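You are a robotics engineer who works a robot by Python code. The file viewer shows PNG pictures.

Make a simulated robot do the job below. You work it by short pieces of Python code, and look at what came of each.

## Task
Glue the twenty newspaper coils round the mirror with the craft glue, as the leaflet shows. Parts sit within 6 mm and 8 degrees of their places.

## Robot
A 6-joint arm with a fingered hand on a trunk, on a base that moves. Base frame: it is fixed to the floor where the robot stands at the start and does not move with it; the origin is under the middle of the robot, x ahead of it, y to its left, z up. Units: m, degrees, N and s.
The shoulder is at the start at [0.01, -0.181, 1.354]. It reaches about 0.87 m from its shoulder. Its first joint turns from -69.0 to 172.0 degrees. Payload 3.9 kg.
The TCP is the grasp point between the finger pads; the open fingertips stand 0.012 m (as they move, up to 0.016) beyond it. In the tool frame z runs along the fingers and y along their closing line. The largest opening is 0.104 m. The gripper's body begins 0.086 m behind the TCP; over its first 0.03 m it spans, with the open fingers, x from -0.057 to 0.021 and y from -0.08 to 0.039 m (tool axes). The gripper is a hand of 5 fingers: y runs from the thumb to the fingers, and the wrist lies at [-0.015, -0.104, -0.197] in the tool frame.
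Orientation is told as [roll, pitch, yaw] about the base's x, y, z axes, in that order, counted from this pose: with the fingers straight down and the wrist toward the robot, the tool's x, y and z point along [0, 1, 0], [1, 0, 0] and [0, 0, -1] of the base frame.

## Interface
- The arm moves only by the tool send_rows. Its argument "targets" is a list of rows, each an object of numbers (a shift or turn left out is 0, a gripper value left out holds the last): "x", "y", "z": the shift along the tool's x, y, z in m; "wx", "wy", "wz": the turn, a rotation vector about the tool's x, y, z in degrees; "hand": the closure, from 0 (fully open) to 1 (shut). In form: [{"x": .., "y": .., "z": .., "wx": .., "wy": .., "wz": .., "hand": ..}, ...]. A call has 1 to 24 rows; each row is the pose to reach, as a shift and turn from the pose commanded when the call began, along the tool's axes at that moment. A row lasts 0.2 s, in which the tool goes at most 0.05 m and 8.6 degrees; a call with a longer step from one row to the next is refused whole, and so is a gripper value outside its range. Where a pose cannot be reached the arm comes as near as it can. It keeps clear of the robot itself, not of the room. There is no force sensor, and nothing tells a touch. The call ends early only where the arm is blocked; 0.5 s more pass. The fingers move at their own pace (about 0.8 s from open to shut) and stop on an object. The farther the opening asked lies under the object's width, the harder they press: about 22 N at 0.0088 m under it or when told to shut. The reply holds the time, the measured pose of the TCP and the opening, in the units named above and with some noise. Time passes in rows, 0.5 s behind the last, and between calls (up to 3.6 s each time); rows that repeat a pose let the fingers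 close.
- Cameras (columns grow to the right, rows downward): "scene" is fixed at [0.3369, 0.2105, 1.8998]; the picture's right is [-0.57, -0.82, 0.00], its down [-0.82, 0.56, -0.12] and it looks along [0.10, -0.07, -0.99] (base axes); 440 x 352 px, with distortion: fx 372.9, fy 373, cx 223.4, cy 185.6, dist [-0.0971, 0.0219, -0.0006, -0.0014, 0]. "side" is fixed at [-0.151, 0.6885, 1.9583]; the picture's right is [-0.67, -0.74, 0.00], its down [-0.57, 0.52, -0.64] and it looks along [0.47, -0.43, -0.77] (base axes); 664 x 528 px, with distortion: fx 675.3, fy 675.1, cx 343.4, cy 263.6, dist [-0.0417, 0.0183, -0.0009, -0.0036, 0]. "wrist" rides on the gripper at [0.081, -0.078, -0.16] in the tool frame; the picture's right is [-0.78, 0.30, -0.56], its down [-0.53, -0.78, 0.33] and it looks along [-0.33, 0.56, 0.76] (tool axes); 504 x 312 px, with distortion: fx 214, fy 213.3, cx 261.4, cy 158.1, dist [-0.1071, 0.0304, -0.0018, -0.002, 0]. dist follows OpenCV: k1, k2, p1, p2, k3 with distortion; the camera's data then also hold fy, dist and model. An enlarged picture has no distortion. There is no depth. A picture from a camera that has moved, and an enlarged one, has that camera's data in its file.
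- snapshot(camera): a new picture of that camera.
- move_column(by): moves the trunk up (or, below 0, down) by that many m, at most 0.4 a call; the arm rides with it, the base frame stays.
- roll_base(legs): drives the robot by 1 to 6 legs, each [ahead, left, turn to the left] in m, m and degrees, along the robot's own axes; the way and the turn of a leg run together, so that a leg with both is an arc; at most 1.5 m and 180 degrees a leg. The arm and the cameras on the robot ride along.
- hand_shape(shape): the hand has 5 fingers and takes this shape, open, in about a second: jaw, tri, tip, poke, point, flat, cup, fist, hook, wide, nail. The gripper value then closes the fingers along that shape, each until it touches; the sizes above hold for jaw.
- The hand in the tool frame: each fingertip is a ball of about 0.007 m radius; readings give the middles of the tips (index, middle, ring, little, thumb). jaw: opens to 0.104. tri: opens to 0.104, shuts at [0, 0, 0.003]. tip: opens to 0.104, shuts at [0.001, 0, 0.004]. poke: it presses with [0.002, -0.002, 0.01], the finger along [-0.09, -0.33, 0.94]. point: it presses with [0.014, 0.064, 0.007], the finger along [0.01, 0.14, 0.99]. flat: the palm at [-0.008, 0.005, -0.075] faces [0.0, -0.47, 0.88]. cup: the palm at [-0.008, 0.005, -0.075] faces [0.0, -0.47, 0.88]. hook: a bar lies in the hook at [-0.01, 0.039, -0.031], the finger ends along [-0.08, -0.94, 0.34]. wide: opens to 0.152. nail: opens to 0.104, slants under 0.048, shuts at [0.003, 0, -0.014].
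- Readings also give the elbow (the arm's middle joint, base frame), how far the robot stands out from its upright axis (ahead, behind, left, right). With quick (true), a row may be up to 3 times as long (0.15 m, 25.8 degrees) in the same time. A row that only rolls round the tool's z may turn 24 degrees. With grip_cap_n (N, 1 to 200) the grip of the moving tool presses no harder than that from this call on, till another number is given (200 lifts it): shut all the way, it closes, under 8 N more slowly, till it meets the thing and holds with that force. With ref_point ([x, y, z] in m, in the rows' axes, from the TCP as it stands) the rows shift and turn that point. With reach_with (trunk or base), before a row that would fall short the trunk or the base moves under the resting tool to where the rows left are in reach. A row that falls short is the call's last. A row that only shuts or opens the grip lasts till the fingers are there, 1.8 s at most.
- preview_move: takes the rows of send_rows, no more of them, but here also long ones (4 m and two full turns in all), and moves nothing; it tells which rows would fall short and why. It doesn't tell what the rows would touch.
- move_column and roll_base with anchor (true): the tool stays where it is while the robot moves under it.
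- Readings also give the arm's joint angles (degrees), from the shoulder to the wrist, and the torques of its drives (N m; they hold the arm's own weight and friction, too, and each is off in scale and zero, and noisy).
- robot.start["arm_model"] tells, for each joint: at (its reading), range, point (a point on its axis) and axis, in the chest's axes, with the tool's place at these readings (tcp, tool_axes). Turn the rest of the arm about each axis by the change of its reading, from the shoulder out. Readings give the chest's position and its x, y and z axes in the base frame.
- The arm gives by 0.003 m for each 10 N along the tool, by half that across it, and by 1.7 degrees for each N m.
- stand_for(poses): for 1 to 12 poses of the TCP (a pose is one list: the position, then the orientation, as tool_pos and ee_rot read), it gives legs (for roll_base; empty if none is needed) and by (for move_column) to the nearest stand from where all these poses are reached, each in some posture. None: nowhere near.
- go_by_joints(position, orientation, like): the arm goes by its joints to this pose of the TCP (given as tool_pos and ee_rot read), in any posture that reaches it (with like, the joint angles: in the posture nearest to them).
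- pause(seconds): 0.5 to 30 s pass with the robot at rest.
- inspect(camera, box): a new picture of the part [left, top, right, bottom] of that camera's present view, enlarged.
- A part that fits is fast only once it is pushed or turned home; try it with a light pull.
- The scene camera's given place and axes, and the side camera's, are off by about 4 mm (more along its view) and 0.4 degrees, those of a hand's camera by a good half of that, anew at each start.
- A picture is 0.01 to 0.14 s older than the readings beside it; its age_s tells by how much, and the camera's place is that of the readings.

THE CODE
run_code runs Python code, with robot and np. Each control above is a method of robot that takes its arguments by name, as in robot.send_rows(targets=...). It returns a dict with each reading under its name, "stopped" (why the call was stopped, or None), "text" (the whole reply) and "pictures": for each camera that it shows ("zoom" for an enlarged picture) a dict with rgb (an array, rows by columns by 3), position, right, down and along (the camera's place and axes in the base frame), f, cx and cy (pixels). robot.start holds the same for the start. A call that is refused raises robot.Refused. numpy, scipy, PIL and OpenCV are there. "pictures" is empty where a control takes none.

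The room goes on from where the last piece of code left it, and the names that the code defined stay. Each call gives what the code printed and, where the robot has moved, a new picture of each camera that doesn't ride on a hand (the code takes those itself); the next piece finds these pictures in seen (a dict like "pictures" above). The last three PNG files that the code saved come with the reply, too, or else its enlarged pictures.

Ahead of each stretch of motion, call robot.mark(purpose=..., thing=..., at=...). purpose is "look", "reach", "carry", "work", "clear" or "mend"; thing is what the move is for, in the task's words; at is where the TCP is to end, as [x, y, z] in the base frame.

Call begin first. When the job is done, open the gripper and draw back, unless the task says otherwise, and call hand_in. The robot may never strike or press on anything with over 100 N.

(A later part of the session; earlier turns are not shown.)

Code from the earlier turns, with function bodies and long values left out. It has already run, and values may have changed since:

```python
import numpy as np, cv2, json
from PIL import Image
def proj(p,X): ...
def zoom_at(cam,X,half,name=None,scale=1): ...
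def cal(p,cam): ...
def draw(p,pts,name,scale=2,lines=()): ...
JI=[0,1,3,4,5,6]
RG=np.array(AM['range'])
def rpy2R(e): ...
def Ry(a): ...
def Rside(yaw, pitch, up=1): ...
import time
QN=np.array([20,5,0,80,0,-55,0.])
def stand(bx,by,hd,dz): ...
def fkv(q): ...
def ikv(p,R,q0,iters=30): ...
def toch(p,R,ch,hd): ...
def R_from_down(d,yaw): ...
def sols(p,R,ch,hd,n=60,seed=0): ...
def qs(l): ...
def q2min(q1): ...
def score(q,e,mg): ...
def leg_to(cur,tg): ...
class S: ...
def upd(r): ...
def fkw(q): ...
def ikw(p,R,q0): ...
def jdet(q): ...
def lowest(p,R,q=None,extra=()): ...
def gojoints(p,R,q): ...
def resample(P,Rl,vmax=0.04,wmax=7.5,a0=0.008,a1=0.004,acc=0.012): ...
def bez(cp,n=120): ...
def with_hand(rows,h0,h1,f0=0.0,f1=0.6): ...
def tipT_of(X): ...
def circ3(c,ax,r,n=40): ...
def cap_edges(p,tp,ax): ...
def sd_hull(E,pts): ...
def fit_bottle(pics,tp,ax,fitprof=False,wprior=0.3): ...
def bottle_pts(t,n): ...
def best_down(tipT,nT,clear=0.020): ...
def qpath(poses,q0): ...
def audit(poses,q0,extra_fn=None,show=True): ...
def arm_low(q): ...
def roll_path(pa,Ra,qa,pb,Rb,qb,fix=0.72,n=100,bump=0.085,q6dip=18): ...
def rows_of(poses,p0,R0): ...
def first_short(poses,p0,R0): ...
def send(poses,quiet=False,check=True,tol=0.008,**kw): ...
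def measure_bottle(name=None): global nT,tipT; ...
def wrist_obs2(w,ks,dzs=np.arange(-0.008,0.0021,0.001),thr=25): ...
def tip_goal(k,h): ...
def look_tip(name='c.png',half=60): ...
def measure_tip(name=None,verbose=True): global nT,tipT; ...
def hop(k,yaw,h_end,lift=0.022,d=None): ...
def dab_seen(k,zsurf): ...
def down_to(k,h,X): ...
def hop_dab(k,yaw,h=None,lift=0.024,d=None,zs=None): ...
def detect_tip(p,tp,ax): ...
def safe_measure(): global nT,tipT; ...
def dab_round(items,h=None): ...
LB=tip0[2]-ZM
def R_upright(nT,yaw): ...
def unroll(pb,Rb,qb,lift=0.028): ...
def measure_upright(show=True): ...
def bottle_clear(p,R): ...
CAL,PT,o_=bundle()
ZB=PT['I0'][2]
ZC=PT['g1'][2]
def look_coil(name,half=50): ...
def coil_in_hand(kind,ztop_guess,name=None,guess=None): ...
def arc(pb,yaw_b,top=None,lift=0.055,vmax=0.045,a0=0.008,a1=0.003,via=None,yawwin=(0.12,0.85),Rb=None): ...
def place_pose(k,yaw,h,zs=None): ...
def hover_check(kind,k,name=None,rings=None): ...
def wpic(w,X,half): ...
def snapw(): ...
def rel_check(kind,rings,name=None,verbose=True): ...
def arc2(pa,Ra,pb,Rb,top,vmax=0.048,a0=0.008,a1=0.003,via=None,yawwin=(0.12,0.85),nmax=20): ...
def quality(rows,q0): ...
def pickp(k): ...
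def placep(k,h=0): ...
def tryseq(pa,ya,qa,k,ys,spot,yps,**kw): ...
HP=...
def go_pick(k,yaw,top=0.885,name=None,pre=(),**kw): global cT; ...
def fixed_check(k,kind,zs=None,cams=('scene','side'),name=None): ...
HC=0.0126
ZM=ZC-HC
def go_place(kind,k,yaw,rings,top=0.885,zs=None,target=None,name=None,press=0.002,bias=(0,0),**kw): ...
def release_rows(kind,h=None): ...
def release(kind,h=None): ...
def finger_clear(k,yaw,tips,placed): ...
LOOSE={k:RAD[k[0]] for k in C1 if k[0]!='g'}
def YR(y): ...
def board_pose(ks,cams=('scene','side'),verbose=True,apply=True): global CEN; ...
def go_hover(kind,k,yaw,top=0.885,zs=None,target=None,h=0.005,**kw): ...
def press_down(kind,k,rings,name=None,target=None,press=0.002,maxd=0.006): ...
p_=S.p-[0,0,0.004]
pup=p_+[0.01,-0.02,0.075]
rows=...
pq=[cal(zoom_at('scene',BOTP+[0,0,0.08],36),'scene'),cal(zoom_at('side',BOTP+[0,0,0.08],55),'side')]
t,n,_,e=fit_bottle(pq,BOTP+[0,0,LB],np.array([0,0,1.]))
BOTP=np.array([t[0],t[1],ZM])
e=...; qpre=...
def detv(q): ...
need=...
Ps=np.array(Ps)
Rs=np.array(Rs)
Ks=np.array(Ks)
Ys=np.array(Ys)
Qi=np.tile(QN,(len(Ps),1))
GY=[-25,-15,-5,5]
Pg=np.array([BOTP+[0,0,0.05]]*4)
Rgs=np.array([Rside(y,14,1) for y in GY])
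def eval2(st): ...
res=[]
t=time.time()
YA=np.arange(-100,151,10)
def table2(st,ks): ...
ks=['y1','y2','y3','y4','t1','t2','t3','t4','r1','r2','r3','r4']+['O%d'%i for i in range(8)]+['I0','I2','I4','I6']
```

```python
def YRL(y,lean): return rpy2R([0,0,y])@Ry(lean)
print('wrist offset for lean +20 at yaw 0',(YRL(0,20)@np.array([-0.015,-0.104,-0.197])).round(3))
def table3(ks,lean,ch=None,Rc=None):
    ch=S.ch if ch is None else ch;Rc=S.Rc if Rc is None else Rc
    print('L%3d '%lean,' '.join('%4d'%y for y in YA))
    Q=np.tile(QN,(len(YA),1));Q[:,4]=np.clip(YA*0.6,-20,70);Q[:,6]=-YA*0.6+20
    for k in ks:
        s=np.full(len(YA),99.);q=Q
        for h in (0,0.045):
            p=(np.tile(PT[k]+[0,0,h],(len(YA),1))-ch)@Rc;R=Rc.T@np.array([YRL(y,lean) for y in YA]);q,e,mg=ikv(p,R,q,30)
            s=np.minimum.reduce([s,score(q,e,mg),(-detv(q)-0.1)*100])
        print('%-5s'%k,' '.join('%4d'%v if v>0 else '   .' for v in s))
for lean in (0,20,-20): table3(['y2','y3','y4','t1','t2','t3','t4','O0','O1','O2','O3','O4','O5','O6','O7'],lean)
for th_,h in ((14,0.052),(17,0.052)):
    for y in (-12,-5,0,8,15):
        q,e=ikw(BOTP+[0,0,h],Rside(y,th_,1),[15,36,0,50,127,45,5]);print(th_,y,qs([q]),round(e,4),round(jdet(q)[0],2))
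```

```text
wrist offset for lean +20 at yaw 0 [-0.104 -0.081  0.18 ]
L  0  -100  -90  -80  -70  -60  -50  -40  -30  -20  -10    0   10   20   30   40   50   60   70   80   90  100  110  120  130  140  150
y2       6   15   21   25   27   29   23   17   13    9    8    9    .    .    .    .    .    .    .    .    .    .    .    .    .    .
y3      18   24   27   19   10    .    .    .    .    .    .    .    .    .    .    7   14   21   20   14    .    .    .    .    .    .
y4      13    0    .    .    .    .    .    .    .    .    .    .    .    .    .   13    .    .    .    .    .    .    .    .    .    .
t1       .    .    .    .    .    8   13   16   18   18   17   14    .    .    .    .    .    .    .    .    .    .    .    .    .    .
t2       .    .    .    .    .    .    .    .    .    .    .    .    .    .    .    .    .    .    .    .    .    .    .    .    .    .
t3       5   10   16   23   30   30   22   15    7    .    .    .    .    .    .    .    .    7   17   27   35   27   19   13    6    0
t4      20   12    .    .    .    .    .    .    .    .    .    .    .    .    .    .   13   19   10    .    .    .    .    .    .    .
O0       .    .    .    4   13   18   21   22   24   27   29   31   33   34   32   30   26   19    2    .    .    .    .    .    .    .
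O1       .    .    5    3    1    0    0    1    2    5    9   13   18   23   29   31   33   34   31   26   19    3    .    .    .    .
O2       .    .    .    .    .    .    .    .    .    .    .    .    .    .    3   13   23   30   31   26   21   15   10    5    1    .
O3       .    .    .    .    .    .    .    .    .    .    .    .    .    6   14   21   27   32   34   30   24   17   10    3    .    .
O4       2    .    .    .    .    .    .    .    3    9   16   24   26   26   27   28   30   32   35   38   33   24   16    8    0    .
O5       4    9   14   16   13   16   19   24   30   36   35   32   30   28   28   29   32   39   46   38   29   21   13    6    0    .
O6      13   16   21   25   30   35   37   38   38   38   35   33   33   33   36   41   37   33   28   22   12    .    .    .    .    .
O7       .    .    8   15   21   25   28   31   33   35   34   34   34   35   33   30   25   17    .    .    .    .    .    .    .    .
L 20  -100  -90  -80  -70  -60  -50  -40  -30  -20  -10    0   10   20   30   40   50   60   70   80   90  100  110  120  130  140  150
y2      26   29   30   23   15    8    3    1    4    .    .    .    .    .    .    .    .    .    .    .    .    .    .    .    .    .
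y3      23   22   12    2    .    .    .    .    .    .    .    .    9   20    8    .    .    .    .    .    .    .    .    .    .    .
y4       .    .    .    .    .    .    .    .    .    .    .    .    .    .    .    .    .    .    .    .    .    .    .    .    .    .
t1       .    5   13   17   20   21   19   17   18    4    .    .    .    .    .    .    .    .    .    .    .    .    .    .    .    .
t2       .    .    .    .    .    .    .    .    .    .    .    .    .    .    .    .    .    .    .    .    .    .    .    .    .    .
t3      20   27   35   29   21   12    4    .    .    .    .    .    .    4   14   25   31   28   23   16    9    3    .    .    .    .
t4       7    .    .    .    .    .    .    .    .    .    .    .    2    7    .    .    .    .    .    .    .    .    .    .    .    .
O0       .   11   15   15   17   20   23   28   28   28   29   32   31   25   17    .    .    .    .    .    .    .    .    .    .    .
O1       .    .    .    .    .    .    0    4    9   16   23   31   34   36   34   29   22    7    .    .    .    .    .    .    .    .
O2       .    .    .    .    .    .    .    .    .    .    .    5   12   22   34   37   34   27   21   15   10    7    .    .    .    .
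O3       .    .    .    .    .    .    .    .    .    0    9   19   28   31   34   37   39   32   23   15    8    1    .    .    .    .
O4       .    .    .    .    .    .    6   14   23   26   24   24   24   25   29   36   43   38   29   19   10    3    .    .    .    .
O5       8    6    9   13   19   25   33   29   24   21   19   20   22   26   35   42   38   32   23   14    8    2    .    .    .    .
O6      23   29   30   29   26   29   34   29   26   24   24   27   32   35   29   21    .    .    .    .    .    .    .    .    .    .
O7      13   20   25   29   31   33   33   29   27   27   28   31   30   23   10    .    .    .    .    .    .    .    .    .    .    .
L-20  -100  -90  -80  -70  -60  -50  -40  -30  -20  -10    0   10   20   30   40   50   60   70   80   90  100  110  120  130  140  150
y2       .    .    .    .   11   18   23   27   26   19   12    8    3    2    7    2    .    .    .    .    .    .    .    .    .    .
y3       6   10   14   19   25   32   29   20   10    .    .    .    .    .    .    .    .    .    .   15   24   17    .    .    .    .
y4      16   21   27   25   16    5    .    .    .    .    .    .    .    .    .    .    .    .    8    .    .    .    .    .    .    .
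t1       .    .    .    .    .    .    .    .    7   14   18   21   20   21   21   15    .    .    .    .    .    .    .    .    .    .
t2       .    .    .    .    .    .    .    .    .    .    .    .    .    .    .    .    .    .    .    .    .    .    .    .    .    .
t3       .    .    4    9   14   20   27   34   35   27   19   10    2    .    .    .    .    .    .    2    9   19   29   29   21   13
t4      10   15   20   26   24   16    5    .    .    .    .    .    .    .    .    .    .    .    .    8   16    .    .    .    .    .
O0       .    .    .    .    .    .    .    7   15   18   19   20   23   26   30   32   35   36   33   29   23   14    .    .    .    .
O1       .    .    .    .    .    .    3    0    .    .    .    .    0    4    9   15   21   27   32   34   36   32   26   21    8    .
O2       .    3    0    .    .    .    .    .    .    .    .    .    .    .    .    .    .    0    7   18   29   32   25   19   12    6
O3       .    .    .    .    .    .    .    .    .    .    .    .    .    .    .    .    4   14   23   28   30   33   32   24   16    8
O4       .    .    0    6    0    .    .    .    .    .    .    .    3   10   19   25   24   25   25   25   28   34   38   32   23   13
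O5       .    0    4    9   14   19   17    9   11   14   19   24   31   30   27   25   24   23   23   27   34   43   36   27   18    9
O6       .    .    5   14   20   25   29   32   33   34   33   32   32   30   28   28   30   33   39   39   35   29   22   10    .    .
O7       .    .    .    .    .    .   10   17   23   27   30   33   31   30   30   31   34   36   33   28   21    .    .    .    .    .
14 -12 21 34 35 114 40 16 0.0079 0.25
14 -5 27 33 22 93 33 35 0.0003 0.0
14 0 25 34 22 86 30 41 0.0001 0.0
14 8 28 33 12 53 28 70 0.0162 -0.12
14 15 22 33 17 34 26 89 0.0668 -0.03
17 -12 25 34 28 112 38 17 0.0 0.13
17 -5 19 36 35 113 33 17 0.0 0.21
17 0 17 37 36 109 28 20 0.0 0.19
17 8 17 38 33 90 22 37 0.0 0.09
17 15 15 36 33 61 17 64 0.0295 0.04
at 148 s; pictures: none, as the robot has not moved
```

```python
from itertools import permutations
YY=np.arange(-90,111,10)
def spot_yaws(k):
    rad=-2.4+45*int(k[1])+22.5;dd=lambda y,a:abs((y-a+90)%180-90)
    return [y for y in np.arange(-90,116,5) if dd(y,rad+90)<=11 or dd(y,rad)<=2.6]
items=[]
for L in (-20,0,20):
    for k in ['y1','y2','y3','y4','t1','t2','t3','t4']:
        ys=YY
        if k=='t2': ys=[y for y in YY if (L==20 and y<=-60) or (L==0 and y<=-80)]
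        if k=='t1': ys=[y for y in YY if (L>=0 and y<=-30) or (L==-20 and -30<=y<=-20)]
        for y in ys: items.append((k,L,y))
    for i in range(8):
        for y in spot_yaws('O%d'%i): items.append(('O%d'%i,L,y))
Ps=np.array([PT[k]+[0,0,0.003] for k,L,y in items]);Rs=np.array([YRL(y,L) for k,L,y in items]);Ys=np.array([y for k,L,y in items]);KL=[(k,L) for k,L,y in items]
Qi=np.tile(QN,(len(Ps),1));Qi[:,4]=np.clip(Ys*0.6,-20,70);Qi[:,6]=-Ys*0.6+20
idx={kl:[i for i,x in enumerate(KL) if x==kl] for kl in set(KL)}
def eval3(st):
    ch=stand(*st);hd=st[2];sc=np.full(len(Ps),99.);q=Qi
    for h in (0,0.045):
        p,R=toch(Ps+[0,0,h],Rs,ch,hd);q,e,mg=ikv(p,R,q,20)
        sc=np.minimum.reduce([sc,score(q,e,mg),(-detv(q)-0.1)*100])
    def pair(c,s):
        best=(-99,)
        for L in (-20,0,20):
            if (c,L) not in idx: continue
            a=np.array(idx[(c,L)]);b=np.array(idx[(s,L)]);M=np.minimum(sc[a][:,None],sc[b][None]);dy=np.abs(Ys[a][:,None]-Ys[b][None])
            M=np.minimum(M,25)-np.maximum(dy-50,0)*0.2;i,j=np.unravel_index(M.argmax(),M.shape)
            if M[i,j]>best[0]: best=(round(float(M[i,j])),c,s,L,int(Ys[a[i]]),int(Ys[b[j]]))
        return best
    out=[]
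    for cs_,ss in ((['y1','y2','y3','y4'],['O0','O3','O4','O7']),(['t1','t2','t3','t4'],['O1','O2','O5','O6'])):
        T={(c,s):pair(c,s) for c in cs_ for s in ss}
        out+=max(([T[c,s] for c,s in zip(cs_,pm)] for pm in permutations(ss)),key=lambda l:sorted(x[0] for x in l))
    p,R=toch(Pg,Rgs,ch,hd);q,e,mg=ikv(p,R,np.array([10,25,0,60,120,50,0.]),25)
    sg=np.where(e<3e-4,np.minimum(mg,(detv(q)-0.2)*100),-30)
    return min([x[0] for x in out]+[int(sg.max())]),out,(int(sg.max()),GY[int(sg.argmax())])
res=[];t=time.time()
for bx in (-0.02,0.01,0.04):
  for by in (0.36,0.39,0.42,0.45):
    for hd in (14,19,24,29):
      for dz in (0,-0.04):
        st=(bx,by,hd,dz);res.append((eval3(st),st))
res.sort(key=lambda x:-x[0][0])
for (m_,out,b),st in res[:6]: print(m_,st,b,'\n   ',out)
print(time.time()-t)
```

```text
16 (0.01, 0.36, 24, 0) (43, -25) 
    [(25, 'y1', 'O0', -20, 50, 100), (23, 'y2', 'O7', 20, -70, -25), (25, 'y3', 'O4', 0, 110, 100), (22, 'y4', 'O3', 20, 60, 75), (25, 't1', 'O6', 0, -30, 15), (19, 't2', 'O5', 20, -60, -15), (25, 't3', 'O1', 20, 70, 65), (16, 't4', 'O2', 0, 110, 110)]
16 (0.01, 0.39, 24, 0) (41, -5) 
    [(25, 'y1', 'O0', -20, 50, 100), (24, 'y2', 'O7', 0, -70, -25), (25, 'y3', 'O3', 20, 60, 75), (23, 'y4', 'O4', 0, 110, 100), (25, 't1', 'O6', 0, -40, 10), (16, 't2', 'O5', 20, -70, -30), (25, 't3', 'O1', 0, 110, 65), (16, 't4', 'O2', 0, 110, 110)]
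15 (-0.02, 0.36, 29, 0) (40, -15) 
    [(25, 'y1', 'O0', -20, 50, 100), (25, 'y2', 'O7', 0, -70, -25), (25, 'y3', 'O3', 20, 70, 55), (21, 'y4', 'O4', 0, 110, 100), (25, 't1', 'O5', 20, -70, -20), (15, 't2', 'O6', 20, -70, -70), (20, 't3', 'O2', 0, 110, 110), (23, 't4', 'O1', 20, 70, 65)]
15 (0.04, 0.42, 24, 0) (38, -5) 
    [(25, 'y1', 'O0', -20, 50, 100), (23, 'y2', 'O7', 0, -70, -25), (25, 'y3', 'O3', 20, 70, 55), (20, 'y4', 'O4', 0, 100, 100), (25, 't1', 'O6', -20, -20, 25), (20, 't2', 'O5', 20, -70, -35), (25, 't3', 'O1', 20, 80, 65), (15, 't4', 'O2', 0, 110, 110)]
14 (0.04, 0.39, 24, 0) (38, 5) 
    [(25, 'y1', 'O0', -20, 50, 100), (19, 'y2', 'O4', 0, 60, 100), (25, 'y3', 'O7', 20, 70, 55), (18, 'y4', 'O3', 20, 60, 55), (25, 't1', 'O6', 0, -40, 10), (24, 't2', 'O5', 20, -70, -15), (14, 't3', 'O2', 0, 110, 110), (25, 't4', 'O1', 20, 80, 65)]
14 (0.04, 0.42, 29, 0) (35, 5) 
    [(25, 'y1', 'O0', -20, 80, 100), (25, 'y2', 'O7', -20, -70, -25), (24, 'y3', 'O3', 20, 80, 55), (18, 'y4', 'O4', 0, 110, 100), (25, 't1', 'O6', -20, -30, 10), (22, 't2', 'O5', 20, -80, -35), (25, 't3', 'O1', 20, 100, 65), (14, 't4', 'O2', 20, 70, 30)]
28.92462468147278
at 148 s; pictures: none, as the robot has not moved
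```

```python
cur=S.r['robot x, y, heading'];leg=leg_to((cur[0]-0.001,cur[1]-0.0018,cur[2]-0.2),(0.025,0.402,24));print(leg)
robot.mark(purpose='reach',thing='craft glue',at=(BOTP+[0,0,0.052]).round(4).tolist())
r=robot.roll_base(legs=[leg]);upd(r);S.p=S.pm.copy();S.R=S.Rm.copy();print(r['text'])
for yaw in (-25,-18):
    Rg=Rside(yaw,14,1);fwd=np.array([np.cos(np.radians(yaw)),np.sin(np.radians(yaw)),0])
    pg=BOTP+[0,0,0.052]-Rg[:,2]*0.003
    qg,e=ikw(pg,Rg,[10,30,0,55,127,60,10]);ppre=pg-fwd*0.085+[0,0,0.06];qpre,e2=ikw(ppre,Rg,qg);print(yaw,qs([qg,qpre]),e,e2,jdet(qg),arm_low(qg))
for s in np.linspace(0,1,11):
    q=S.q+(qpre-S.q)*s;p,R=fkw(q);print(round(s,1),p.round(3),np.round(lowest(p,R)[0],3),round(arm_low(q),3),round(bottle_clear(p,R),3))
```

```text
[0.02735953647677187, -0.07017123146860728, 2.0]
time_s: 149.3
tool_pos: [0.5188, 0.2169, 0.9057]
ee_rot: [0.0, -2.4, 44.1]
opening: 0.0684
shape: tri
fingertips: [[0.0089, 0.0399, 0.0037], [-0.0089, 0.0405, 0.0046], [-0.0244, -0.0069, -0.055], [-0.0356, -0.0081, -0.0621], [0.0, -0.041, 0.0027]]
joint angles: [-20.3, 49.3, 0.0, 114.7, 46.6, -47.2, -2.2]
joint torques: [6.08, 9.98, 0.23, 6.53, -0.78, 0.64, -0.05]
elbow: [0.1676, -0.0109, 1.1412]
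trunk travel left (down, up): [-0.457, 0.0]
robot x, y, heading: [0.0266, 0.3986, 24.1]
stands out: [0.446, 0.306, 0.284, 0.514]
chest position: [0.0003, 0.3818, 1.3532]
chest axes: [[0.9134, 0.407, 0.0002], [-0.407, 0.9134, 0.0041], [0.0015, -0.0038, 1.0]]
-25 10 31 55 126 67 8 | -11 36 93 137 87 0 3.780501840025874e-08 8.978769318412918e-08 (np.float64(0.7416723102550561), np.float64(0.06500805136776026)) 0.8449314822791678
-18 5 33 60 127 61 8 | -17 41 95 140 81 3 3.3813489735778703e-08 4.796835013352284e-08 (np.float64(0.7571556067519417), np.float64(0.07192717724802118)) 0.844931478763558
0.0 [0.518 0.219 0.908] 0.895 1.018 0.265
0.1 [0.533 0.257 0.922] 0.902 1.008 0.292
0.2 [0.554 0.279 0.945] 0.919 1.0 0.314
0.3 [0.578 0.283 0.972] 0.943 0.992 1.22
0.4 [0.604 0.268 0.996] 0.966 0.985 1.207
0.5 [0.628 0.235 1.013] 0.972 0.97 1.182
0.6 [0.643 0.187 1.017] 0.958 0.956 1.145
0.7 [0.647 0.131 1.009] 0.945 0.943 1.101
0.8 [0.635 0.073 0.988] 0.933 0.931 1.056
0.9 [0.606 0.021 0.957] 0.912 0.92 0.079
1.0 [ 0.56  -0.021  0.922] 0.881 0.905 0.074
at 149 s; pictures: scene, side
```

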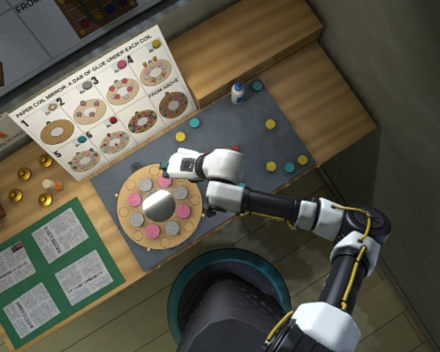

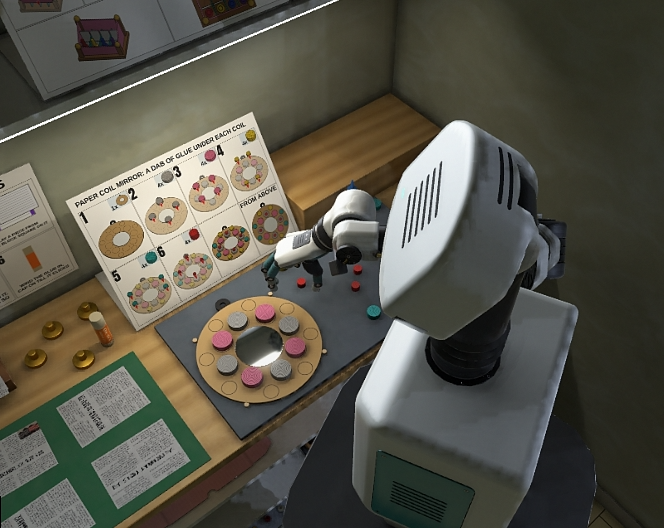

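```python
def qguess(y): return np.array([20,20,0,80,np.clip(y*0.6,-20,70),-55,-y*0.6+20])
YA=np.arange(-90,131,10)
for lean in (0,20,-20): table3(['y1','y2','y3','y4','t1','t2','t3','t4','O0','O1','O2','O3','O4','O5','O6','O7'],lean)
print({('O%d'%i):[int(y) for y in spot_yaws('O%d'%i)] for i in range(8)})
```

```text
L  0   -90  -80  -70  -60  -50  -40  -30  -20  -10    0   10   20   30   40   50   60   70   80   90  100  110  120  130
y1      14   20   25   29   32   35   37   38   36   33   32   32   33   36   32   27   20    .    .    .    .    .    .
y2      27   34   30   21   13    4    .    .    .    .    .    .    3   11   18    .    .    .    .    .    .    .    .
y3      19   16   10    2    .    .    .    .    .    .    .    .    .    .    .    .    .    .    7   14   21   26   23
y4       .    .    .    .    .    .    .    .    .    .    .    .    .    .    .    .    .    .   12   18   21   23   21
t1      10   17   22   26   30   32   34   35   32   29   28   29   32   28   22   11    .    .    .    .    .    .    .
t2       .    .    .    9   13   16   15   11    4    .    .    .    .    .    .    .    .    .    .    .    .    .    .
t3       5   11   18   25   26   23   17   10    3    .    .    .    .    .    .    .    .    .    .    8   18   27   25
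t4       .    .    .    .    .    .    .    .    .    .    .    .    .    .    .    .    .    .    .    9   14   18   21
O0       2    9    7    5    4    4    5    7   10   14   18   23   28   32   34   36   36   32   27   20   10    .    .
O1       .    .    .    .    .    .    .    .    .    .    .    .    1    8   16   22   26   29   28   23   18   14   10
O2       .    .    .    .    .    .    .    .    .    .    .    .    .    .    .    .    .    9   17   20   14    9    4
O3       .    .    .    .    .    .    .    .    .    .    .    .    .    .    .    2    9   13   16   17   15    9    2
O4       .    .    .    .    .    .    .    .    .    .    .    4   13   19   19   20   22   24   26   29   26   18    9
O5       0    .    .    .    .    .    3    8   15   22   26   26   26   24   24   25   27   32   38   36   28   19   11
O6      10   15   20   17   13    9   13   18   23   29   36   35   34   35   38   42   47   42   35   27   19   12    6
O7      15   19   19   19   19   20   22   23   25   29   33   38   38   40   43   41   37   33   28   22   13    .    .
L 20   -90  -80  -70  -60  -50  -40  -30  -20  -10    0   10   20   30   40   50   60   70   80   90  100  110  120  130
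y1      28   32   35   38   38   32   28   25   23   25   28   31   24    9    .    .    .    .    .    .    .    .    .
y2      29   20   10    2    .    .    .    .    .    6   13    .    .    .    .    .    .    .    .    .    .    .    .
y3      18   12    2    .    .    .    .    .    .    .    .    .    .    .    9   22   28   26   21   15   10    6    2
y4       .    .    .    .    .    .    .    .    .    .    .    .    .    .   13    0    .    .    .    .    .    .    6
t1      27   30   33   35   33   27   23   20   20   23   27   19    .    .    .    .    .    .    .    .    .    .    .
t2      15   18   20   15   10    8    .    .    .    .    .    .    .    .    .    .    .    .    .    .    .    .    .
t3      24   28   26   23   16    8    1    .    .    .    .    .    .    .    2    9   19   30   31   22   14    7    0
t4       .    .    .    .    .    .    .    .    .    .    .    .    .    .    0   15   23   22   21   16   12    9    7
O0       0    .    .    0    2    5    8   13   19   27   34   36   39   35   30   23   10    .    .    .    .    .    .
O1       .    .    .    .    .    .    .    .    .    .    5   16   24   31   33   33   29   24   15    .    .    .    .
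O2       .    .    .    .    .    .    .    .    .    .    .    .    .    5   13   24   27   21   15    9    4    0    .
O3       .    .    .    .    .    .    .    .    .    .    .    2   11   18   23   26   27   24   16    9    1    .    .
O4       .    .    .    .    .    .    .    .    5   16   21   21   22   24   27   30   34   33   24   14    5    .    .
O5       .    .    .    .    4   11   19   27   24   21   20   19   19   22   30   39   41   32   22   13    5    .    .
O6       9    2    4    8   14   20   28   29   26   25   26   28   33   41   41   36   31   22   15    .    .    .    .
O7      13   13   14   14   15   16   18   23   30   30   32   35   40   35   30   22    9    .    .    .    .    .    .
L-20   -90  -80  -70  -60  -50  -40  -30  -20  -10    0   10   20   30   40   50   60   70   80   90  100  110  120  130
y1       .    .    .    7   15   21   26   30   34   37   34   31   28   27   28   30   35   35   29   22    4    .    .
y2      17   20   24   30   36   37   28   18    9    1    .    .    .    .    .    1   13   20    .    .    .    .    .
y3       2    6   12   18   25   21   14    6    .    .    .    .    .    .    .    .    .    .    .    .    .   12   16
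y4      14    7    .    .    .    .    .    .    .    .    .    .    .    .    .    .    .    .    .    .    1    4    2
t1       .    .    .    0   12   19   24   28   32   34   30   27   24   24   25   29   31   25   16    .    .    .    .
t2       .    .    .    .    .    .    9   15   17   14   12   11    4    .    .    .    .    .    .    .    .    .    .
t3       .    .    3    9   15   22   29   28   26   20   13    6    .    .    .    .    .    .    .    .    .    2   10
t4      11   16   16   11    4    .    .    .    .    .    .    .    .    .    .    .    .    .    .    .    .    2    4
O0       .    .    .    .    2    7    4    3    2    2    3    5    9   14   19   25   32   35   37   38   34   27   21
O1       .    .    .    .    .    .    .    .    .    .    .    .    .    .    .    .    3   12   20   27   31   26   20
O2       .    .    .    .    .    .    .    .    .    .    .    .    .    .    .    .    .    .    .    .    6   17   18
O3       .    .    .    .    .    .    .    .    .    .    .    .    .    .    .    .    .    .    4   12   18   22   23
O4       .    .    .    .    .    .    .    .    .    .    .    .    .    .    .   10   17   18   19   20   23   26   29
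O5       .    .    4    4    .    .    .    .    .    .    2    9   16   25   25   23   21   20   19   22   28   36   35
O6       2    5    9   14   20   19   16   11    5    8   13   18   25   31   30   30   32   35   40   46   43   34   25
O7       .    .    0   11   17   18   17   16   17   18   19   20   23   26   32   35   38   42   43   39   35   27   20
{'O0': [-80, -75, -70, -65, -60, 20, 100, 105, 110, 115], 'O1': [-35, -30, -25, -20, -15, 65], 'O2': [-70, 10, 15, 20, 25, 30, 110], 'O3': [-25, 55, 60, 65, 70, 75], 'O4': [-80, -75, -70, -65, -60, 20, 100, 105, 110, 115], 'O5': [-35, -30, -25, -20, -15, 65], 'O6': [-70, 10, 15, 20, 25, 30, 110], 'O7': [-25, 55, 60, 65, 70, 75]}
at 149 s; pictures: none, as the robot has not moved
```

```python
HP_tri=HP.copy()
HP_tip=np.array([[0.002,0.028,0.004,.007],[0,-0.028,0.003,.007],[0.007,0.036,-0.015,.009],[0,-0.036,-0.015,.01],[0.087,-0.089,-0.172,.018],[-0.043,0.02,-0.04,.009],[-0.026,0.025,-0.036,.009],[-0.009,0.027,-0.036,.009],[-0.047,0.02,-0.078,.012],[-0.035,-0.03,-0.12,.022],[0.012,0.042,-0.04,.011],[0.011,0.022,-0.08,.013],[-0.01,0.03,-0.085,.013],[0,-0.05,-0.06,.02],[-0.015,-0.06,-0.14,.033],[-0.015,-0.104,-0.197,.04]])
def env_clear(p,R):
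    X=(R@HP[:,:3].T).T+p;rr=HP[:,3]
    xs=0.6806+0.0379*(X[:,1]-0.0622)
    shelf=np.linalg.norm(np.c_[np.maximum(xs-X[:,0],0),np.maximum(X[:,1]-0.0622,0),np.maximum(X[:,2]-0.888,0)],axis=1)-rr
    lf=((0.686+0.04*(X[:,1]-0.07)+0.58*(X[:,2]-0.803))-X[:,0])/np.hypot(1,0.58)
    lf=np.hypot(np.maximum(lf,0),np.maximum(np.maximum(0.068-X[:,1],X[:,1]-0.49),0))-rr
    return min(shelf.min(),lf.min())
def quality(rows,q0):
    o=qpath(rows,q0);Q=np.array([q for q,e in o]);E=np.array([e for q,e in o])
    mg=np.minimum(Q[:,JI]-RG[JI,0],RG[JI,1]-Q[:,JI]).min(1)
    sc=score(Q,E,mg).min();dq=np.abs(np.diff(np.vstack([q0,Q]),axis=0)).max()
    return dict(n=len(rows),sc=round(float(sc),1),det=round(float(detv(Q).max()),2),dq=int(dq),bot=round(float(min(bottle_clear(*x[:2]) for x in rows)),3),env=round(float(min(env_clear(*x[:2]) for x in rows)),3)),Q[-1]
def best_arc(pa,Ra,qa,pb,Rb,top=0.875,vias=(None,),wins=((0.12,0.85),(0.1,0.5),(0.45,0.88)),**kw):
    best=None
    for via in vias:
        for win in wins:
            rows=arc2(pa,Ra,pb,Rb,top,via=via,yawwin=win,**kw);qq,q=quality(rows,qa)
            v=min(qq['sc'],15)+min(-qq['det'],0.3)*40-0.4*qq['n']-0.5*max(qq['dq']-12,0)+min(qq['bot'],0.02)*800+min(qq['env'],0.015)*800
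            if best is None or v>best[0]: best=(v,rows,qq,q,via,win)
    return best[1:]
SEQ=[('y2','O7',-20,-45,-25),('y1','O0',-20,70,102),('y4','O4',0,110,105),('y3','O3',20,75,68),('t4','O1',20,75,65),('t3','O2',0,115,102),('t1','O6',-20,45,25),('t2','O5',20,-70,-25)]
HP=HP_tip;keepB=BOTP.copy();BOTP=np.array([0.638,-0.018,ZM])
pa,Ra=pickp('y2')+[0,0,0.07],YRL(-45,-20);qa,_=ikw(pa,Ra,qguess(-45));print(qs([qa]))
for c,s,L,y1_,y2_ in SEQ:
    vs=(None,(0.52,0.02)) if c in('t2',) else (None,)
    rows,qq,qa,via,win=best_arc(pa,Ra,qa,pickp(c),YRL(y1_,L),vias=vs);print(c,qq,via,win,qs([qa]))
    rows,qq,qa,via,win=best_arc(pickp(c),YRL(y1_,L),qa,placep(s,0.005),YRL(y2_,L),vias=vs+(((0.54,-0.12),) if c=='t2' else ()));print('   ->',s,qq,via,win,qs([qa]))
    pa,Ra=placep(s),YRL(y2_,L)
HP=HP_tri;BOTP=keepB
th_=np.radians(14);n2=np.array([np.cos(th_),0,-np.sin(th_)]);t2T=n2*0.073+[0,-0.004,0.003]
d2,al=best_down(t2T,n2,0.026);print(d2,al)
for k in ['O%d'%i for i in range(8)]:
    s=k
    for y in (15,25,35,45):
        Rd=R_from_down(d2,y);q,e=ikw(PT[k]+[0,0,0.003]-Rd@t2T,Rd,[0,25,0,70,-70,45,-20]);s+=' | %d: %s q2m %d det %.2f'%(y,qs([q]),q[1]-q2min(q[0]),jdet(q)[0])
    print(s)
```

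```text
-20 55 90 12 -77 75
y2 {'n': 5, 'sc': 38.7, 'det': -0.46, 'dq': 4, 'bot': 0.063, 'env': 0.098} None (0.12, 0.85) -11 42 75 0 -69 68
   -> O7 {'n': 12, 'sc': 17.0, 'det': -0.58, 'dq': 7, 'bot': 0.031, 'env': 0.061} None (0.12, 0.85) 19 0 64 -42 -74 51
y1 {'n': 16, 'sc': 17.1, 'det': -0.59, 'dq': 12, 'bot': 0.105, 'env': 0.037} None (0.12, 0.85) 7 37 74 64 -50 -73
   -> O0 {'n': 9, 'sc': 36.2, 'det': -0.61, 'dq': 5, 'bot': 0.105, 'env': 0.045} None (0.12, 0.85) 18 17 77 52 -73 -92
y4 {'n': 15, 'sc': 24.5, 'det': -0.33, 'dq': 9, 'bot': 0.136, 'env': 0.087} None (0.1, 0.5) -18 64 52 110 -84 -136
   -> O4 {'n': 13, 'sc': 16.0, 'det': -0.12, 'dq': 16, 'bot': 0.203, 'env': 0.242} None (0.45, 0.88) -11 29 108 63 -84 -72
y3 {'n': 11, 'sc': 27.5, 'det': -0.29, 'dq': 13, 'bot': 0.121, 'env': 0.179} None (0.12, 0.85) -10 59 56 108 -82 -88
   -> O3 {'n': 13, 'sc': 29.3, 'det': -0.3, 'dq': 12, 'bot': 0.121, 'env': 0.179} None (0.12, 0.85) -6 17 105 54 -80 -34
t4 {'n': 13, 'sc': 23.3, 'det': -0.25, 'dq': 14, 'bot': 0.157, 'env': 0.21} None (0.1, 0.5) -14 61 50 113 -83 -96
   -> O1 {'n': 15, 'sc': 26.7, 'det': -0.36, 'dq': 10, 'bot': 0.142, 'env': 0.099} None (0.12, 0.85) 22 11 71 50 -79 -41
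t3 {'n': 12, 'sc': 27.3, 'det': -0.42, 'dq': 10, 'bot': 0.179, 'env': 0.104} None (0.12, 0.85) -19 57 90 95 -76 -103
   -> O2 {'n': 12, 'sc': 18.7, 'det': -0.39, 'dq': 9, 'bot': 0.179, 'env': 0.195} None (0.12, 0.85) 10 5 92 41 -92 -73
t1 {'n': 13, 'sc': 21.5, 'det': -0.53, 'dq': 6, 'bot': 0.069, 'env': 0.016} None (0.12, 0.85) 4 37 74 44 -40 -41
   -> O6 {'n': 9, 'sc': 23.7, 'det': -0.5, 'dq': 12, 'bot': 0.069, 'env': 0.024} None (0.45, 0.88) -9 14 99 -7 -53 1
t2 {'n': 20, 'sc': 20.6, 'det': -0.35, 'dq': 11, 'bot': 0.028, 'env': 0.011} (0.52, 0.02) (0.1, 0.5) 7 43 46 6 -38 97
   -> O5 {'n': 14, 'sc': 24.3, 'det': -0.38, 'dq': 13, 'bot': 0.028, 'env': 0.012} (0.52, 0.02) (0.45, 0.88) -27 15 110 -13 -48 73
[0.9370632  0.25922591 0.23391127] 31.5
O0 | 15: 3 17 66 -79 34 -10 q2m 18 det 0.67 | 25: 6 19 61 -77 46 -15 q2m 23 det 0.83 | 35: 10 21 54 -77 58 -19 q2m 28 det 0.94 | 45: 16 22 46 -79 70 -25 q2m 30 det 0.97
O1 | 15: -2 9 75 -91 30 -4 q2m 7 det 0.57 | 25: 0 12 72 -88 41 -8 q2m 10 det 0.76 | 35: 3 15 67 -86 52 -13 q2m 16 det 0.92 | 45: 7 17 61 -85 63 -17 q2m 21 det 1.04
O2 | 15: -15 5 88 -95 28 -3 q2m 3 det 0.46 | 25: -13 9 85 -91 38 -7 q2m 7 det 0.63 | 35: -10 12 82 -88 48 -10 q2m 10 det 0.79 | 45: -7 15 78 -87 59 -14 q2m 12 det 0.94
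O3 | 15: -28 9 96 -83 26 -13 q2m 6 det 0.41 | 25: -26 14 94 -81 35 -15 q2m 11 det 0.54 | 35: -24 18 91 -79 45 -16 q2m 15 det 0.67 | 45: -20 21 88 -79 56 -18 q2m 18 det 0.80
O4 | 15: -35 20 97 -59 25 -27 q2m 17 det 0.41 | 25: -33 25 94 -59 35 -27 q2m 22 det 0.52 | 35: -31 29 91 -60 45 -27 q2m 26 det 0.62 | 45: -27 31 86 -62 56 -28 q2m 29 det 0.73
O5 | 15: -31 30 90 -44 28 -32 q2m 28 det 0.44 | 25: -29 34 86 -47 39 -31 q2m 32 det 0.56 | 35: -26 37 80 -50 51 -31 q2m 34 det 0.68 | 45: -21 38 74 -54 63 -32 q2m 36 det 0.78
O6 | 15: -17 32 77 -51 34 -24 q2m 29 det 0.57 | 25: -14 34 71 -53 47 -25 q2m 31 det 0.71 | 35: -9 35 64 -56 60 -27 q2m 33 det 0.83 | 45: -3 36 56 -61 73 -30 q2m 34 det 0.89
O7 | 15: -2 25 66 -65 37 -16 q2m 23 det 0.68 | 25: 1 28 60 -65 50 -20 q2m 27 det 0.82 | 35: 6 29 53 -68 62 -24 q2m 33 det 0.90 | 45: 13 30 43 -72 75 -29 q2m 37 det 0.89
at 149 s; pictures: none, as the robot has not moved
```

```python
YG=-24;Rg=Rside(YG,14,1);fwd=np.array([np.cos(np.radians(YG)),np.sin(np.radians(YG)),0])
pg=BOTP+[0,0,0.051]-Rg[:,2]*0.003
qg,e=ikw(pg,Rg,[10,30,0,55,127,60,10]);ppre=pg-fwd*0.085+[0,0,0.06];qpre,e2=ikw(ppre,Rg,qg)
robot.mark(purpose='reach',thing='craft glue',at=pg.round(4).tolist())
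r=gojoints(ppre,Rg,qpre)
w=snapw();pz=wpic(w,BOTP+[0,0,0.09],50);t,n,_,e=fit_bottle([pz],BOTP+[0,0,LB],np.array([0,0,1.]));print('wrist fit',t.round(4),n.round(3),e,'px off',proj(pz,t)-proj(pz,BOTP+[0,0,LB]))
draw(pz,bottle_pts(BOTP+[0,0,LB],np.array([0,0,1.])),'a.png',1.5)
P=bez([S.p,pg-fwd*0.065+[0,0,0.02],pg-fwd*0.04+[0,0,0.003],pg])
rows=with_hand(resample(P,[Rg]*len(P),vmax=0.028,a1=0.003),0.36,0.42,0,0.5)
r=send(rows);print(r['fingertips'])
print('bottle axis in tool at TCP height',tipT_of(np.array([*BOTP[:2],S.pm[2]])).round(4))
zoom_at('scene',BOTP+[-0.02,0,0.05],40,'b.png',1.7)
w=snapw();pz=wpic(w,S.pm+S.Rm@np.array([0.03,0,-0.01]),90);draw(pz,bottle_pts(BOTP+[0,0,LB],np.array([0,0,1.])),'c.png',1.7);
```

```text
t 153.4 stopped None err [-0.7  0.  -0.5] [ 0.1 -0.   0.1] -12 37 94 137 86 0
wrist fit [ 0.6455 -0.0501  0.934 ] [ 0.027 -0.023  0.999] 0.06807279818384987 px off [[1.16817686 0.10059315]]
t 155.3 stop None p [ 0.6424 -0.0465  0.8611] err [ 1.5  0.5 -0.3] [-0.  -0.1  0.2] open 0.0627 q 9 31 57 126 66 8
[[0.0096, 0.0368, 0.0036], [-0.0093, 0.0374, 0.0035], [-0.0244, -0.0069, -0.055], [-0.0356, -0.0081, -0.0621], [-0.0004, -0.0375, 0.0035]]
bottle axis in tool at TCP height [0.0004 0.0011 0.0017]
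at 155 s; pictures: scene, side, a.png, b.png, c.png
```

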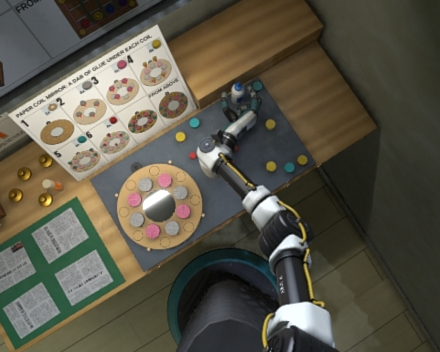

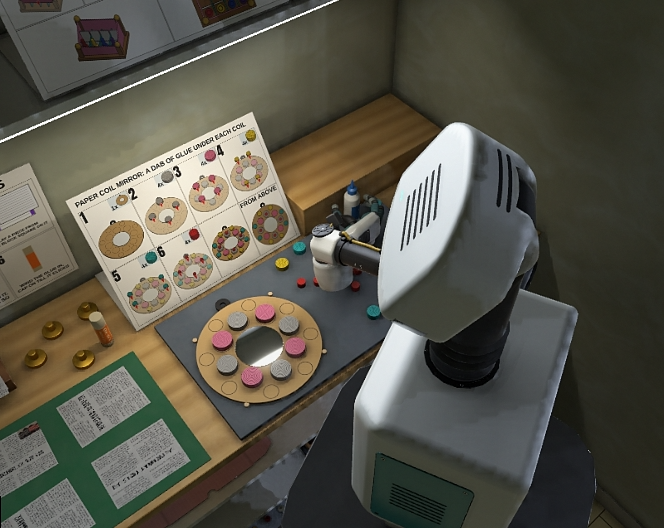

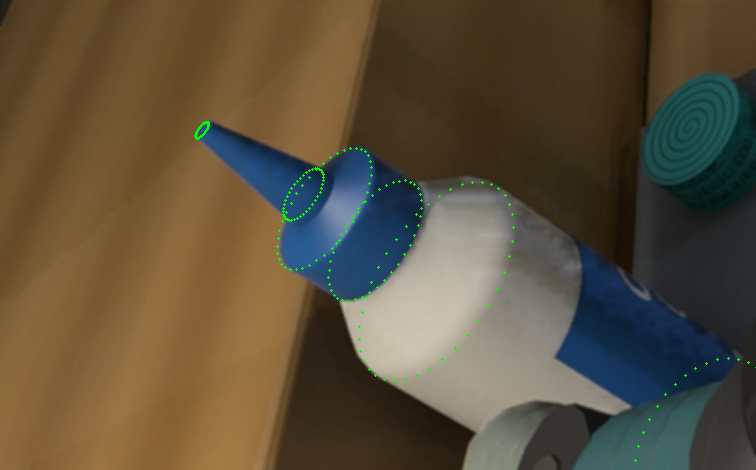

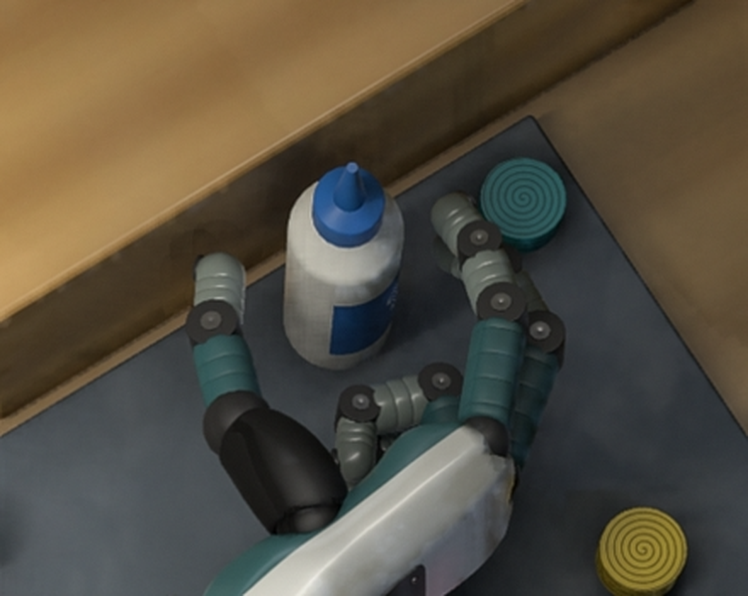

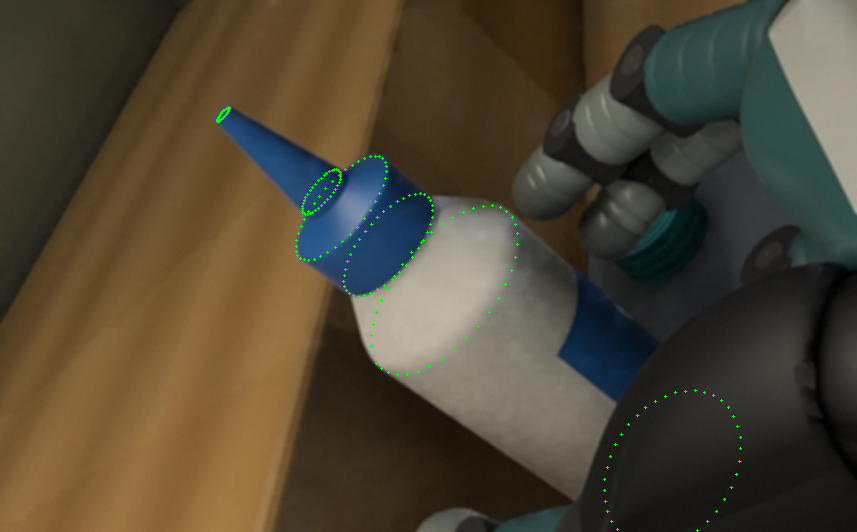

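```python
r=send([(S.p,S.R,0.85)],check=False,grip_cap_n=7);print(r['fingertips'])
assert 0.024<r['opening']<0.04
tipT=tipT_of(BOTP+[0,0,LB]);nT=S.Rm.T@np.array([0,0,1.])
robot.mark(purpose='carry',thing='craft glue',at=[0.62,0.31,0.88])
P=bez([S.p,S.p+[0,0,0.03],S.p-fwd*0.02+[0,0,0.07]])
r=send(resample(P,[Rg]*len(P),vmax=0.028,a0=0.005,a1=0.014));print(r['fingertips'])
def measure_upright(show=True,cams=('scene','side','wrist')):
    tp=S.pm+S.Rm@tipT;ax=S.Rm@nT;w=snapw();pics=[]
    if 'scene' in cams: pics.append(cal(zoom_at('scene',tp-[0,0,0.04],36),'scene'))
    if 'side' in cams: pics.append(cal(zoom_at('side',tp-[0,0,0.05],55),'side'))
    pics.append(wpic(w,tp-ax*0.03,85))
    t,n,_,e=fit_bottle(pics,tp,ax);t,n,_,e=fit_bottle(pics,t,n)
    print('tip',t.round(4),'axis',n.round(3),'tool',tipT_of(t).round(4),(S.Rm.T@n).round(3),'fit',round(e,2))
    if show:
        ims=[draw(p,bottle_pts(t,n),None,440/p['rgb'].shape[0]) for p in pics];h=min(i.shape[0] for i in ims)
        Image.fromarray(np.hstack([i[:h] for i in ims])).save('a.png')
    return t,n
t,n=measure_upright()
```

```text
t 156.8 stop None p [ 0.642  -0.0467  0.8609] err [ 1.1  0.3 -0.5] [-0.  -0.   0.1] open 0.0275 q 9 31 57 126 66 8
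[[0.0093, 0.0201, 0.0054], [-0.0087, 0.0211, 0.0039], [-0.0252, -0.0072, -0.0611], [-0.0374, -0.0073, -0.0671], [-0.0002, -0.0245, 0.0034]]
t 158.2 stop None p [ 0.6227 -0.0398  0.9316] err [ 0.1 -0.9  0.2] [0.  0.1 0.1] open 0.0277 q -3 39 82 139 79 -2
[[0.0083, 0.0188, 0.0038], [-0.0087, 0.0211, 0.0039], [-0.0244, -0.005, -0.065], [-0.0365, -0.0055, -0.0698], [-0.0002, -0.0259, 0.0026]]
tip [ 0.6245 -0.0336  1.0059] axis [0.008 0.038 0.999] tool [ 0.0719 -0.0064 -0.0189] [ 0.967 -0.038 -0.252] fit 0.27
at 158 s; pictures: scene, side, a.png
```

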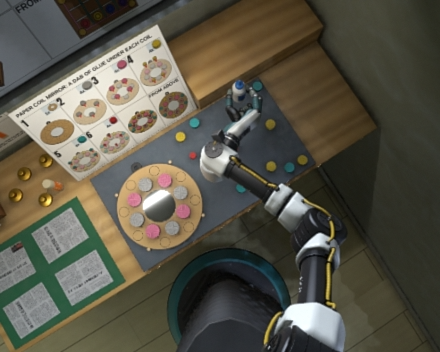

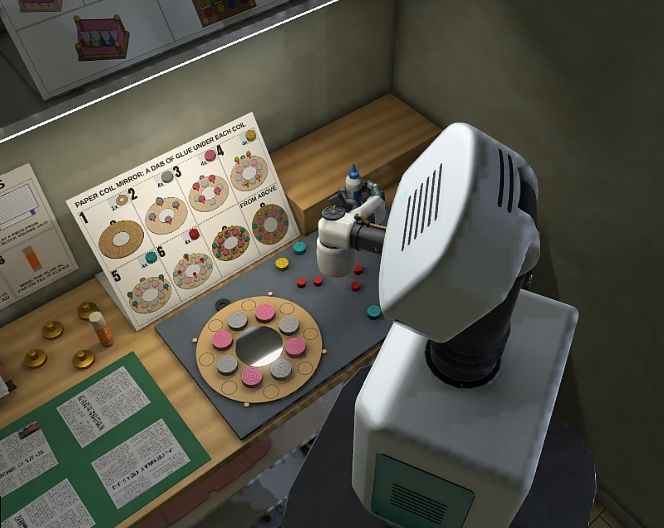

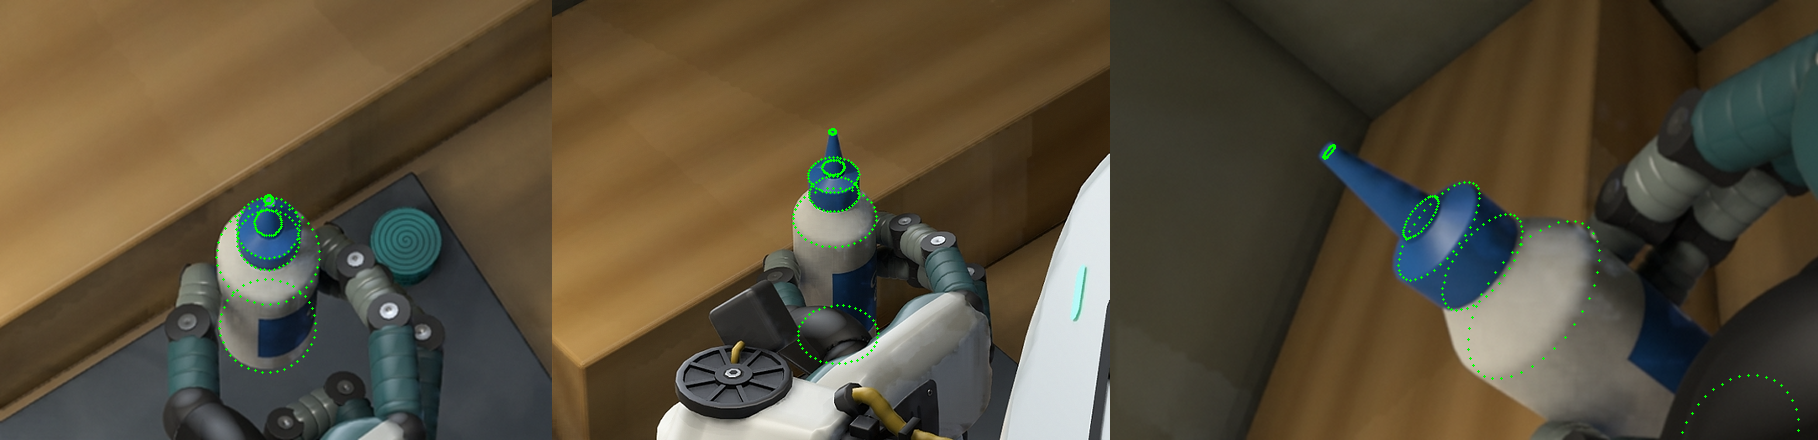

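```python
tipT=tipT_of(t);nT=S.Rm.T@n
dT,al=best_down(tipT,nT,0.029);print(dT,al)
INNER=['I%d'%i for i in range(8)]
def bottle_cloud(p,R):
    t=p+R@tipT;n=R@nT
    return np.vstack([circ3(t-n*d,n,r_,16) for d,r_ in ((0.006,0.0025),(0.013,0.0035),(0.0205,0.0046),(0.025,0.011),(0.036,0.011),(0.05,0.018),(0.125,0.018))])
def coil_clear(p,R):
    X=np.vstack([np.c_[bottle_cloud(p,R),np.zeros(112)],np.c_[(R@HP[:,:3].T).T+p,HP[:,3]]]);m=9
    for c,rr,zt in [(PT[k],0.022,ZB+HC) for k in INNER]+[(PT[k],rr,ZC) for k,rr in LOOSE.items()]+EXTRA:
        m=min(m,(np.hypot(np.maximum(np.linalg.norm(X[:,:2]-c[:2],axis=1)-rr,0),np.maximum(X[:,2]-zt,0))-X[:,3]).min())
    return m
EXTRA=[]
def leaf_clear(p,R):
    X=bottle_cloud(p,R);X=X[(X[:,1]>0.05)]
    return (((0.686+0.04*(X[:,1]-0.07)+0.58*(X[:,2]-0.803))-X[:,0])/np.hypot(1,0.58)).min() if len(X) else 1
DY={'O7':25,'O0':28,'O1':32,'O2':38,'O3':35,'O4':32,'O5':30,'O6':28}
for k,y in DY.items():
    R=R_from_down(dT,y);p=PT[k]+[0,0,0.003]-R@tipT;print(k,'coil clear %.4f'%coil_clear(p,R),'leaflet %.3f'%leaf_clear(p,R),end='; ')
Rd=R_from_down(dT,25);pdn=PT['O7']+[0,0,0.024]-Rd@tipT
qd,e=ikw(pdn,Rd,[0,25,0,70,-70,45,-20])
P,Rl=roll_path(S.p,S.R,S.q,pdn,Rd,qd,bump=0.10,q6dip=12)
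for wm in np.arange(9,14,0.3):
    rows=resample(P,Rl,vmax=0.045,wmax=wm,a0=0.02,a1=0.01,acc=0.02)
    if len(rows)<=24: break
o=qpath(rows,S.q)
print('\n',len(rows),min(arm_low(q) for q,e in o),min(lowest(*x)[0] for x in rows),min(jdet(q)[0] for q,e in o),min(coil_clear(*x) for x in rows),min(leaf_clear(*x) for x in rows),min(env_clear(*x) for x in rows))
assert min(coil_clear(*x) for x in rows)>0.015 and min(arm_low(q) for q,e in o)>0.85
robot.mark(purpose='carry',thing='craft glue',at=pdn.round(4).tolist())
r=send(rows,quick=True)
X=measure_tip('a.png')
```

```text
[0.93155752 0.24483892 0.26880196] 34.5
O7 coil clear 0.0130 leaflet 0.079; O0 coil clear 0.0219 leaflet 0.080; O1 coil clear 0.0197 leaflet 0.130; O2 coil clear 0.0227 leaflet 0.203; O3 coil clear 0.0108 leaflet 0.251; O4 coil clear 0.0051 leaflet 0.250; O5 coil clear 0.0072 leaflet 0.200; O6 coil clear 0.0055 leaflet 0.130; 
 24 0.8413399558357089 0.843733421567795 0.7111611980505508 0.025091947735559596 0.08915517098119057 0.050678392513969106
Traceback (most recent call last):
  File "code88", line 28, in <module>
    assert min(coil_clear(*x) for x in rows)>0.015 and min(arm_low(q) for q,e in o)>0.85
           ^^^^^^^^^^^^^^^^^^^^^^^^^^^^^^^^^^^^^^^^^^^^^^^^^^^^^^^^^^^^^^^^^^^^^^^^^^^^^
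AssertionError
at 158 s; pictures: none, as the robot has not moved
```

```python
P,Rl=roll_path(S.p,S.R,S.q,pdn,Rd,qd,bump=0.125,q6dip=18)
for wm in np.arange(9,14,0.3):
    rows=resample(P,Rl,vmax=0.045,wmax=wm,a0=0.02,a1=0.01,acc=0.02)
    if len(rows)<=24: break
o=qpath(rows,S.q)
print(len(rows),min(arm_low(q) for q,e in o),min(lowest(*x)[0] for x in rows),min(jdet(q)[0] for q,e in o),min(coil_clear(*x) for x in rows),min(leaf_clear(*x) for x in rows),min(env_clear(*x) for x in rows))
assert min(coil_clear(*x) for x in rows)>0.015 and min(arm_low(q) for q,e in o)>0.85
robot.mark(purpose='carry',thing='craft glue',at=pdn.round(4).tolist())
r=send(rows,quick=True)
X=measure_tip('a.png')
```

```text
24 0.8671495620121413 0.8681227308608316 0.46235513265736106 0.026177022017611577 0.08915517098119057 0.05181544854935466
t 163.3 stop None p [0.6219 0.3201 0.8986] err [-1.1  0.6 -0.8] [ 0.1  0.  -0. ] open 0.0274 q 1 29 65 -70 49 -11
tip [0.599  0.2829 0.8388] tool [ 0.0713 -0.0062 -0.0191] moved [-0.6  0.2 -0.1] tri 0.0001 tilt 35 theta 15
at 163 s; pictures: scene, side, a.png
```

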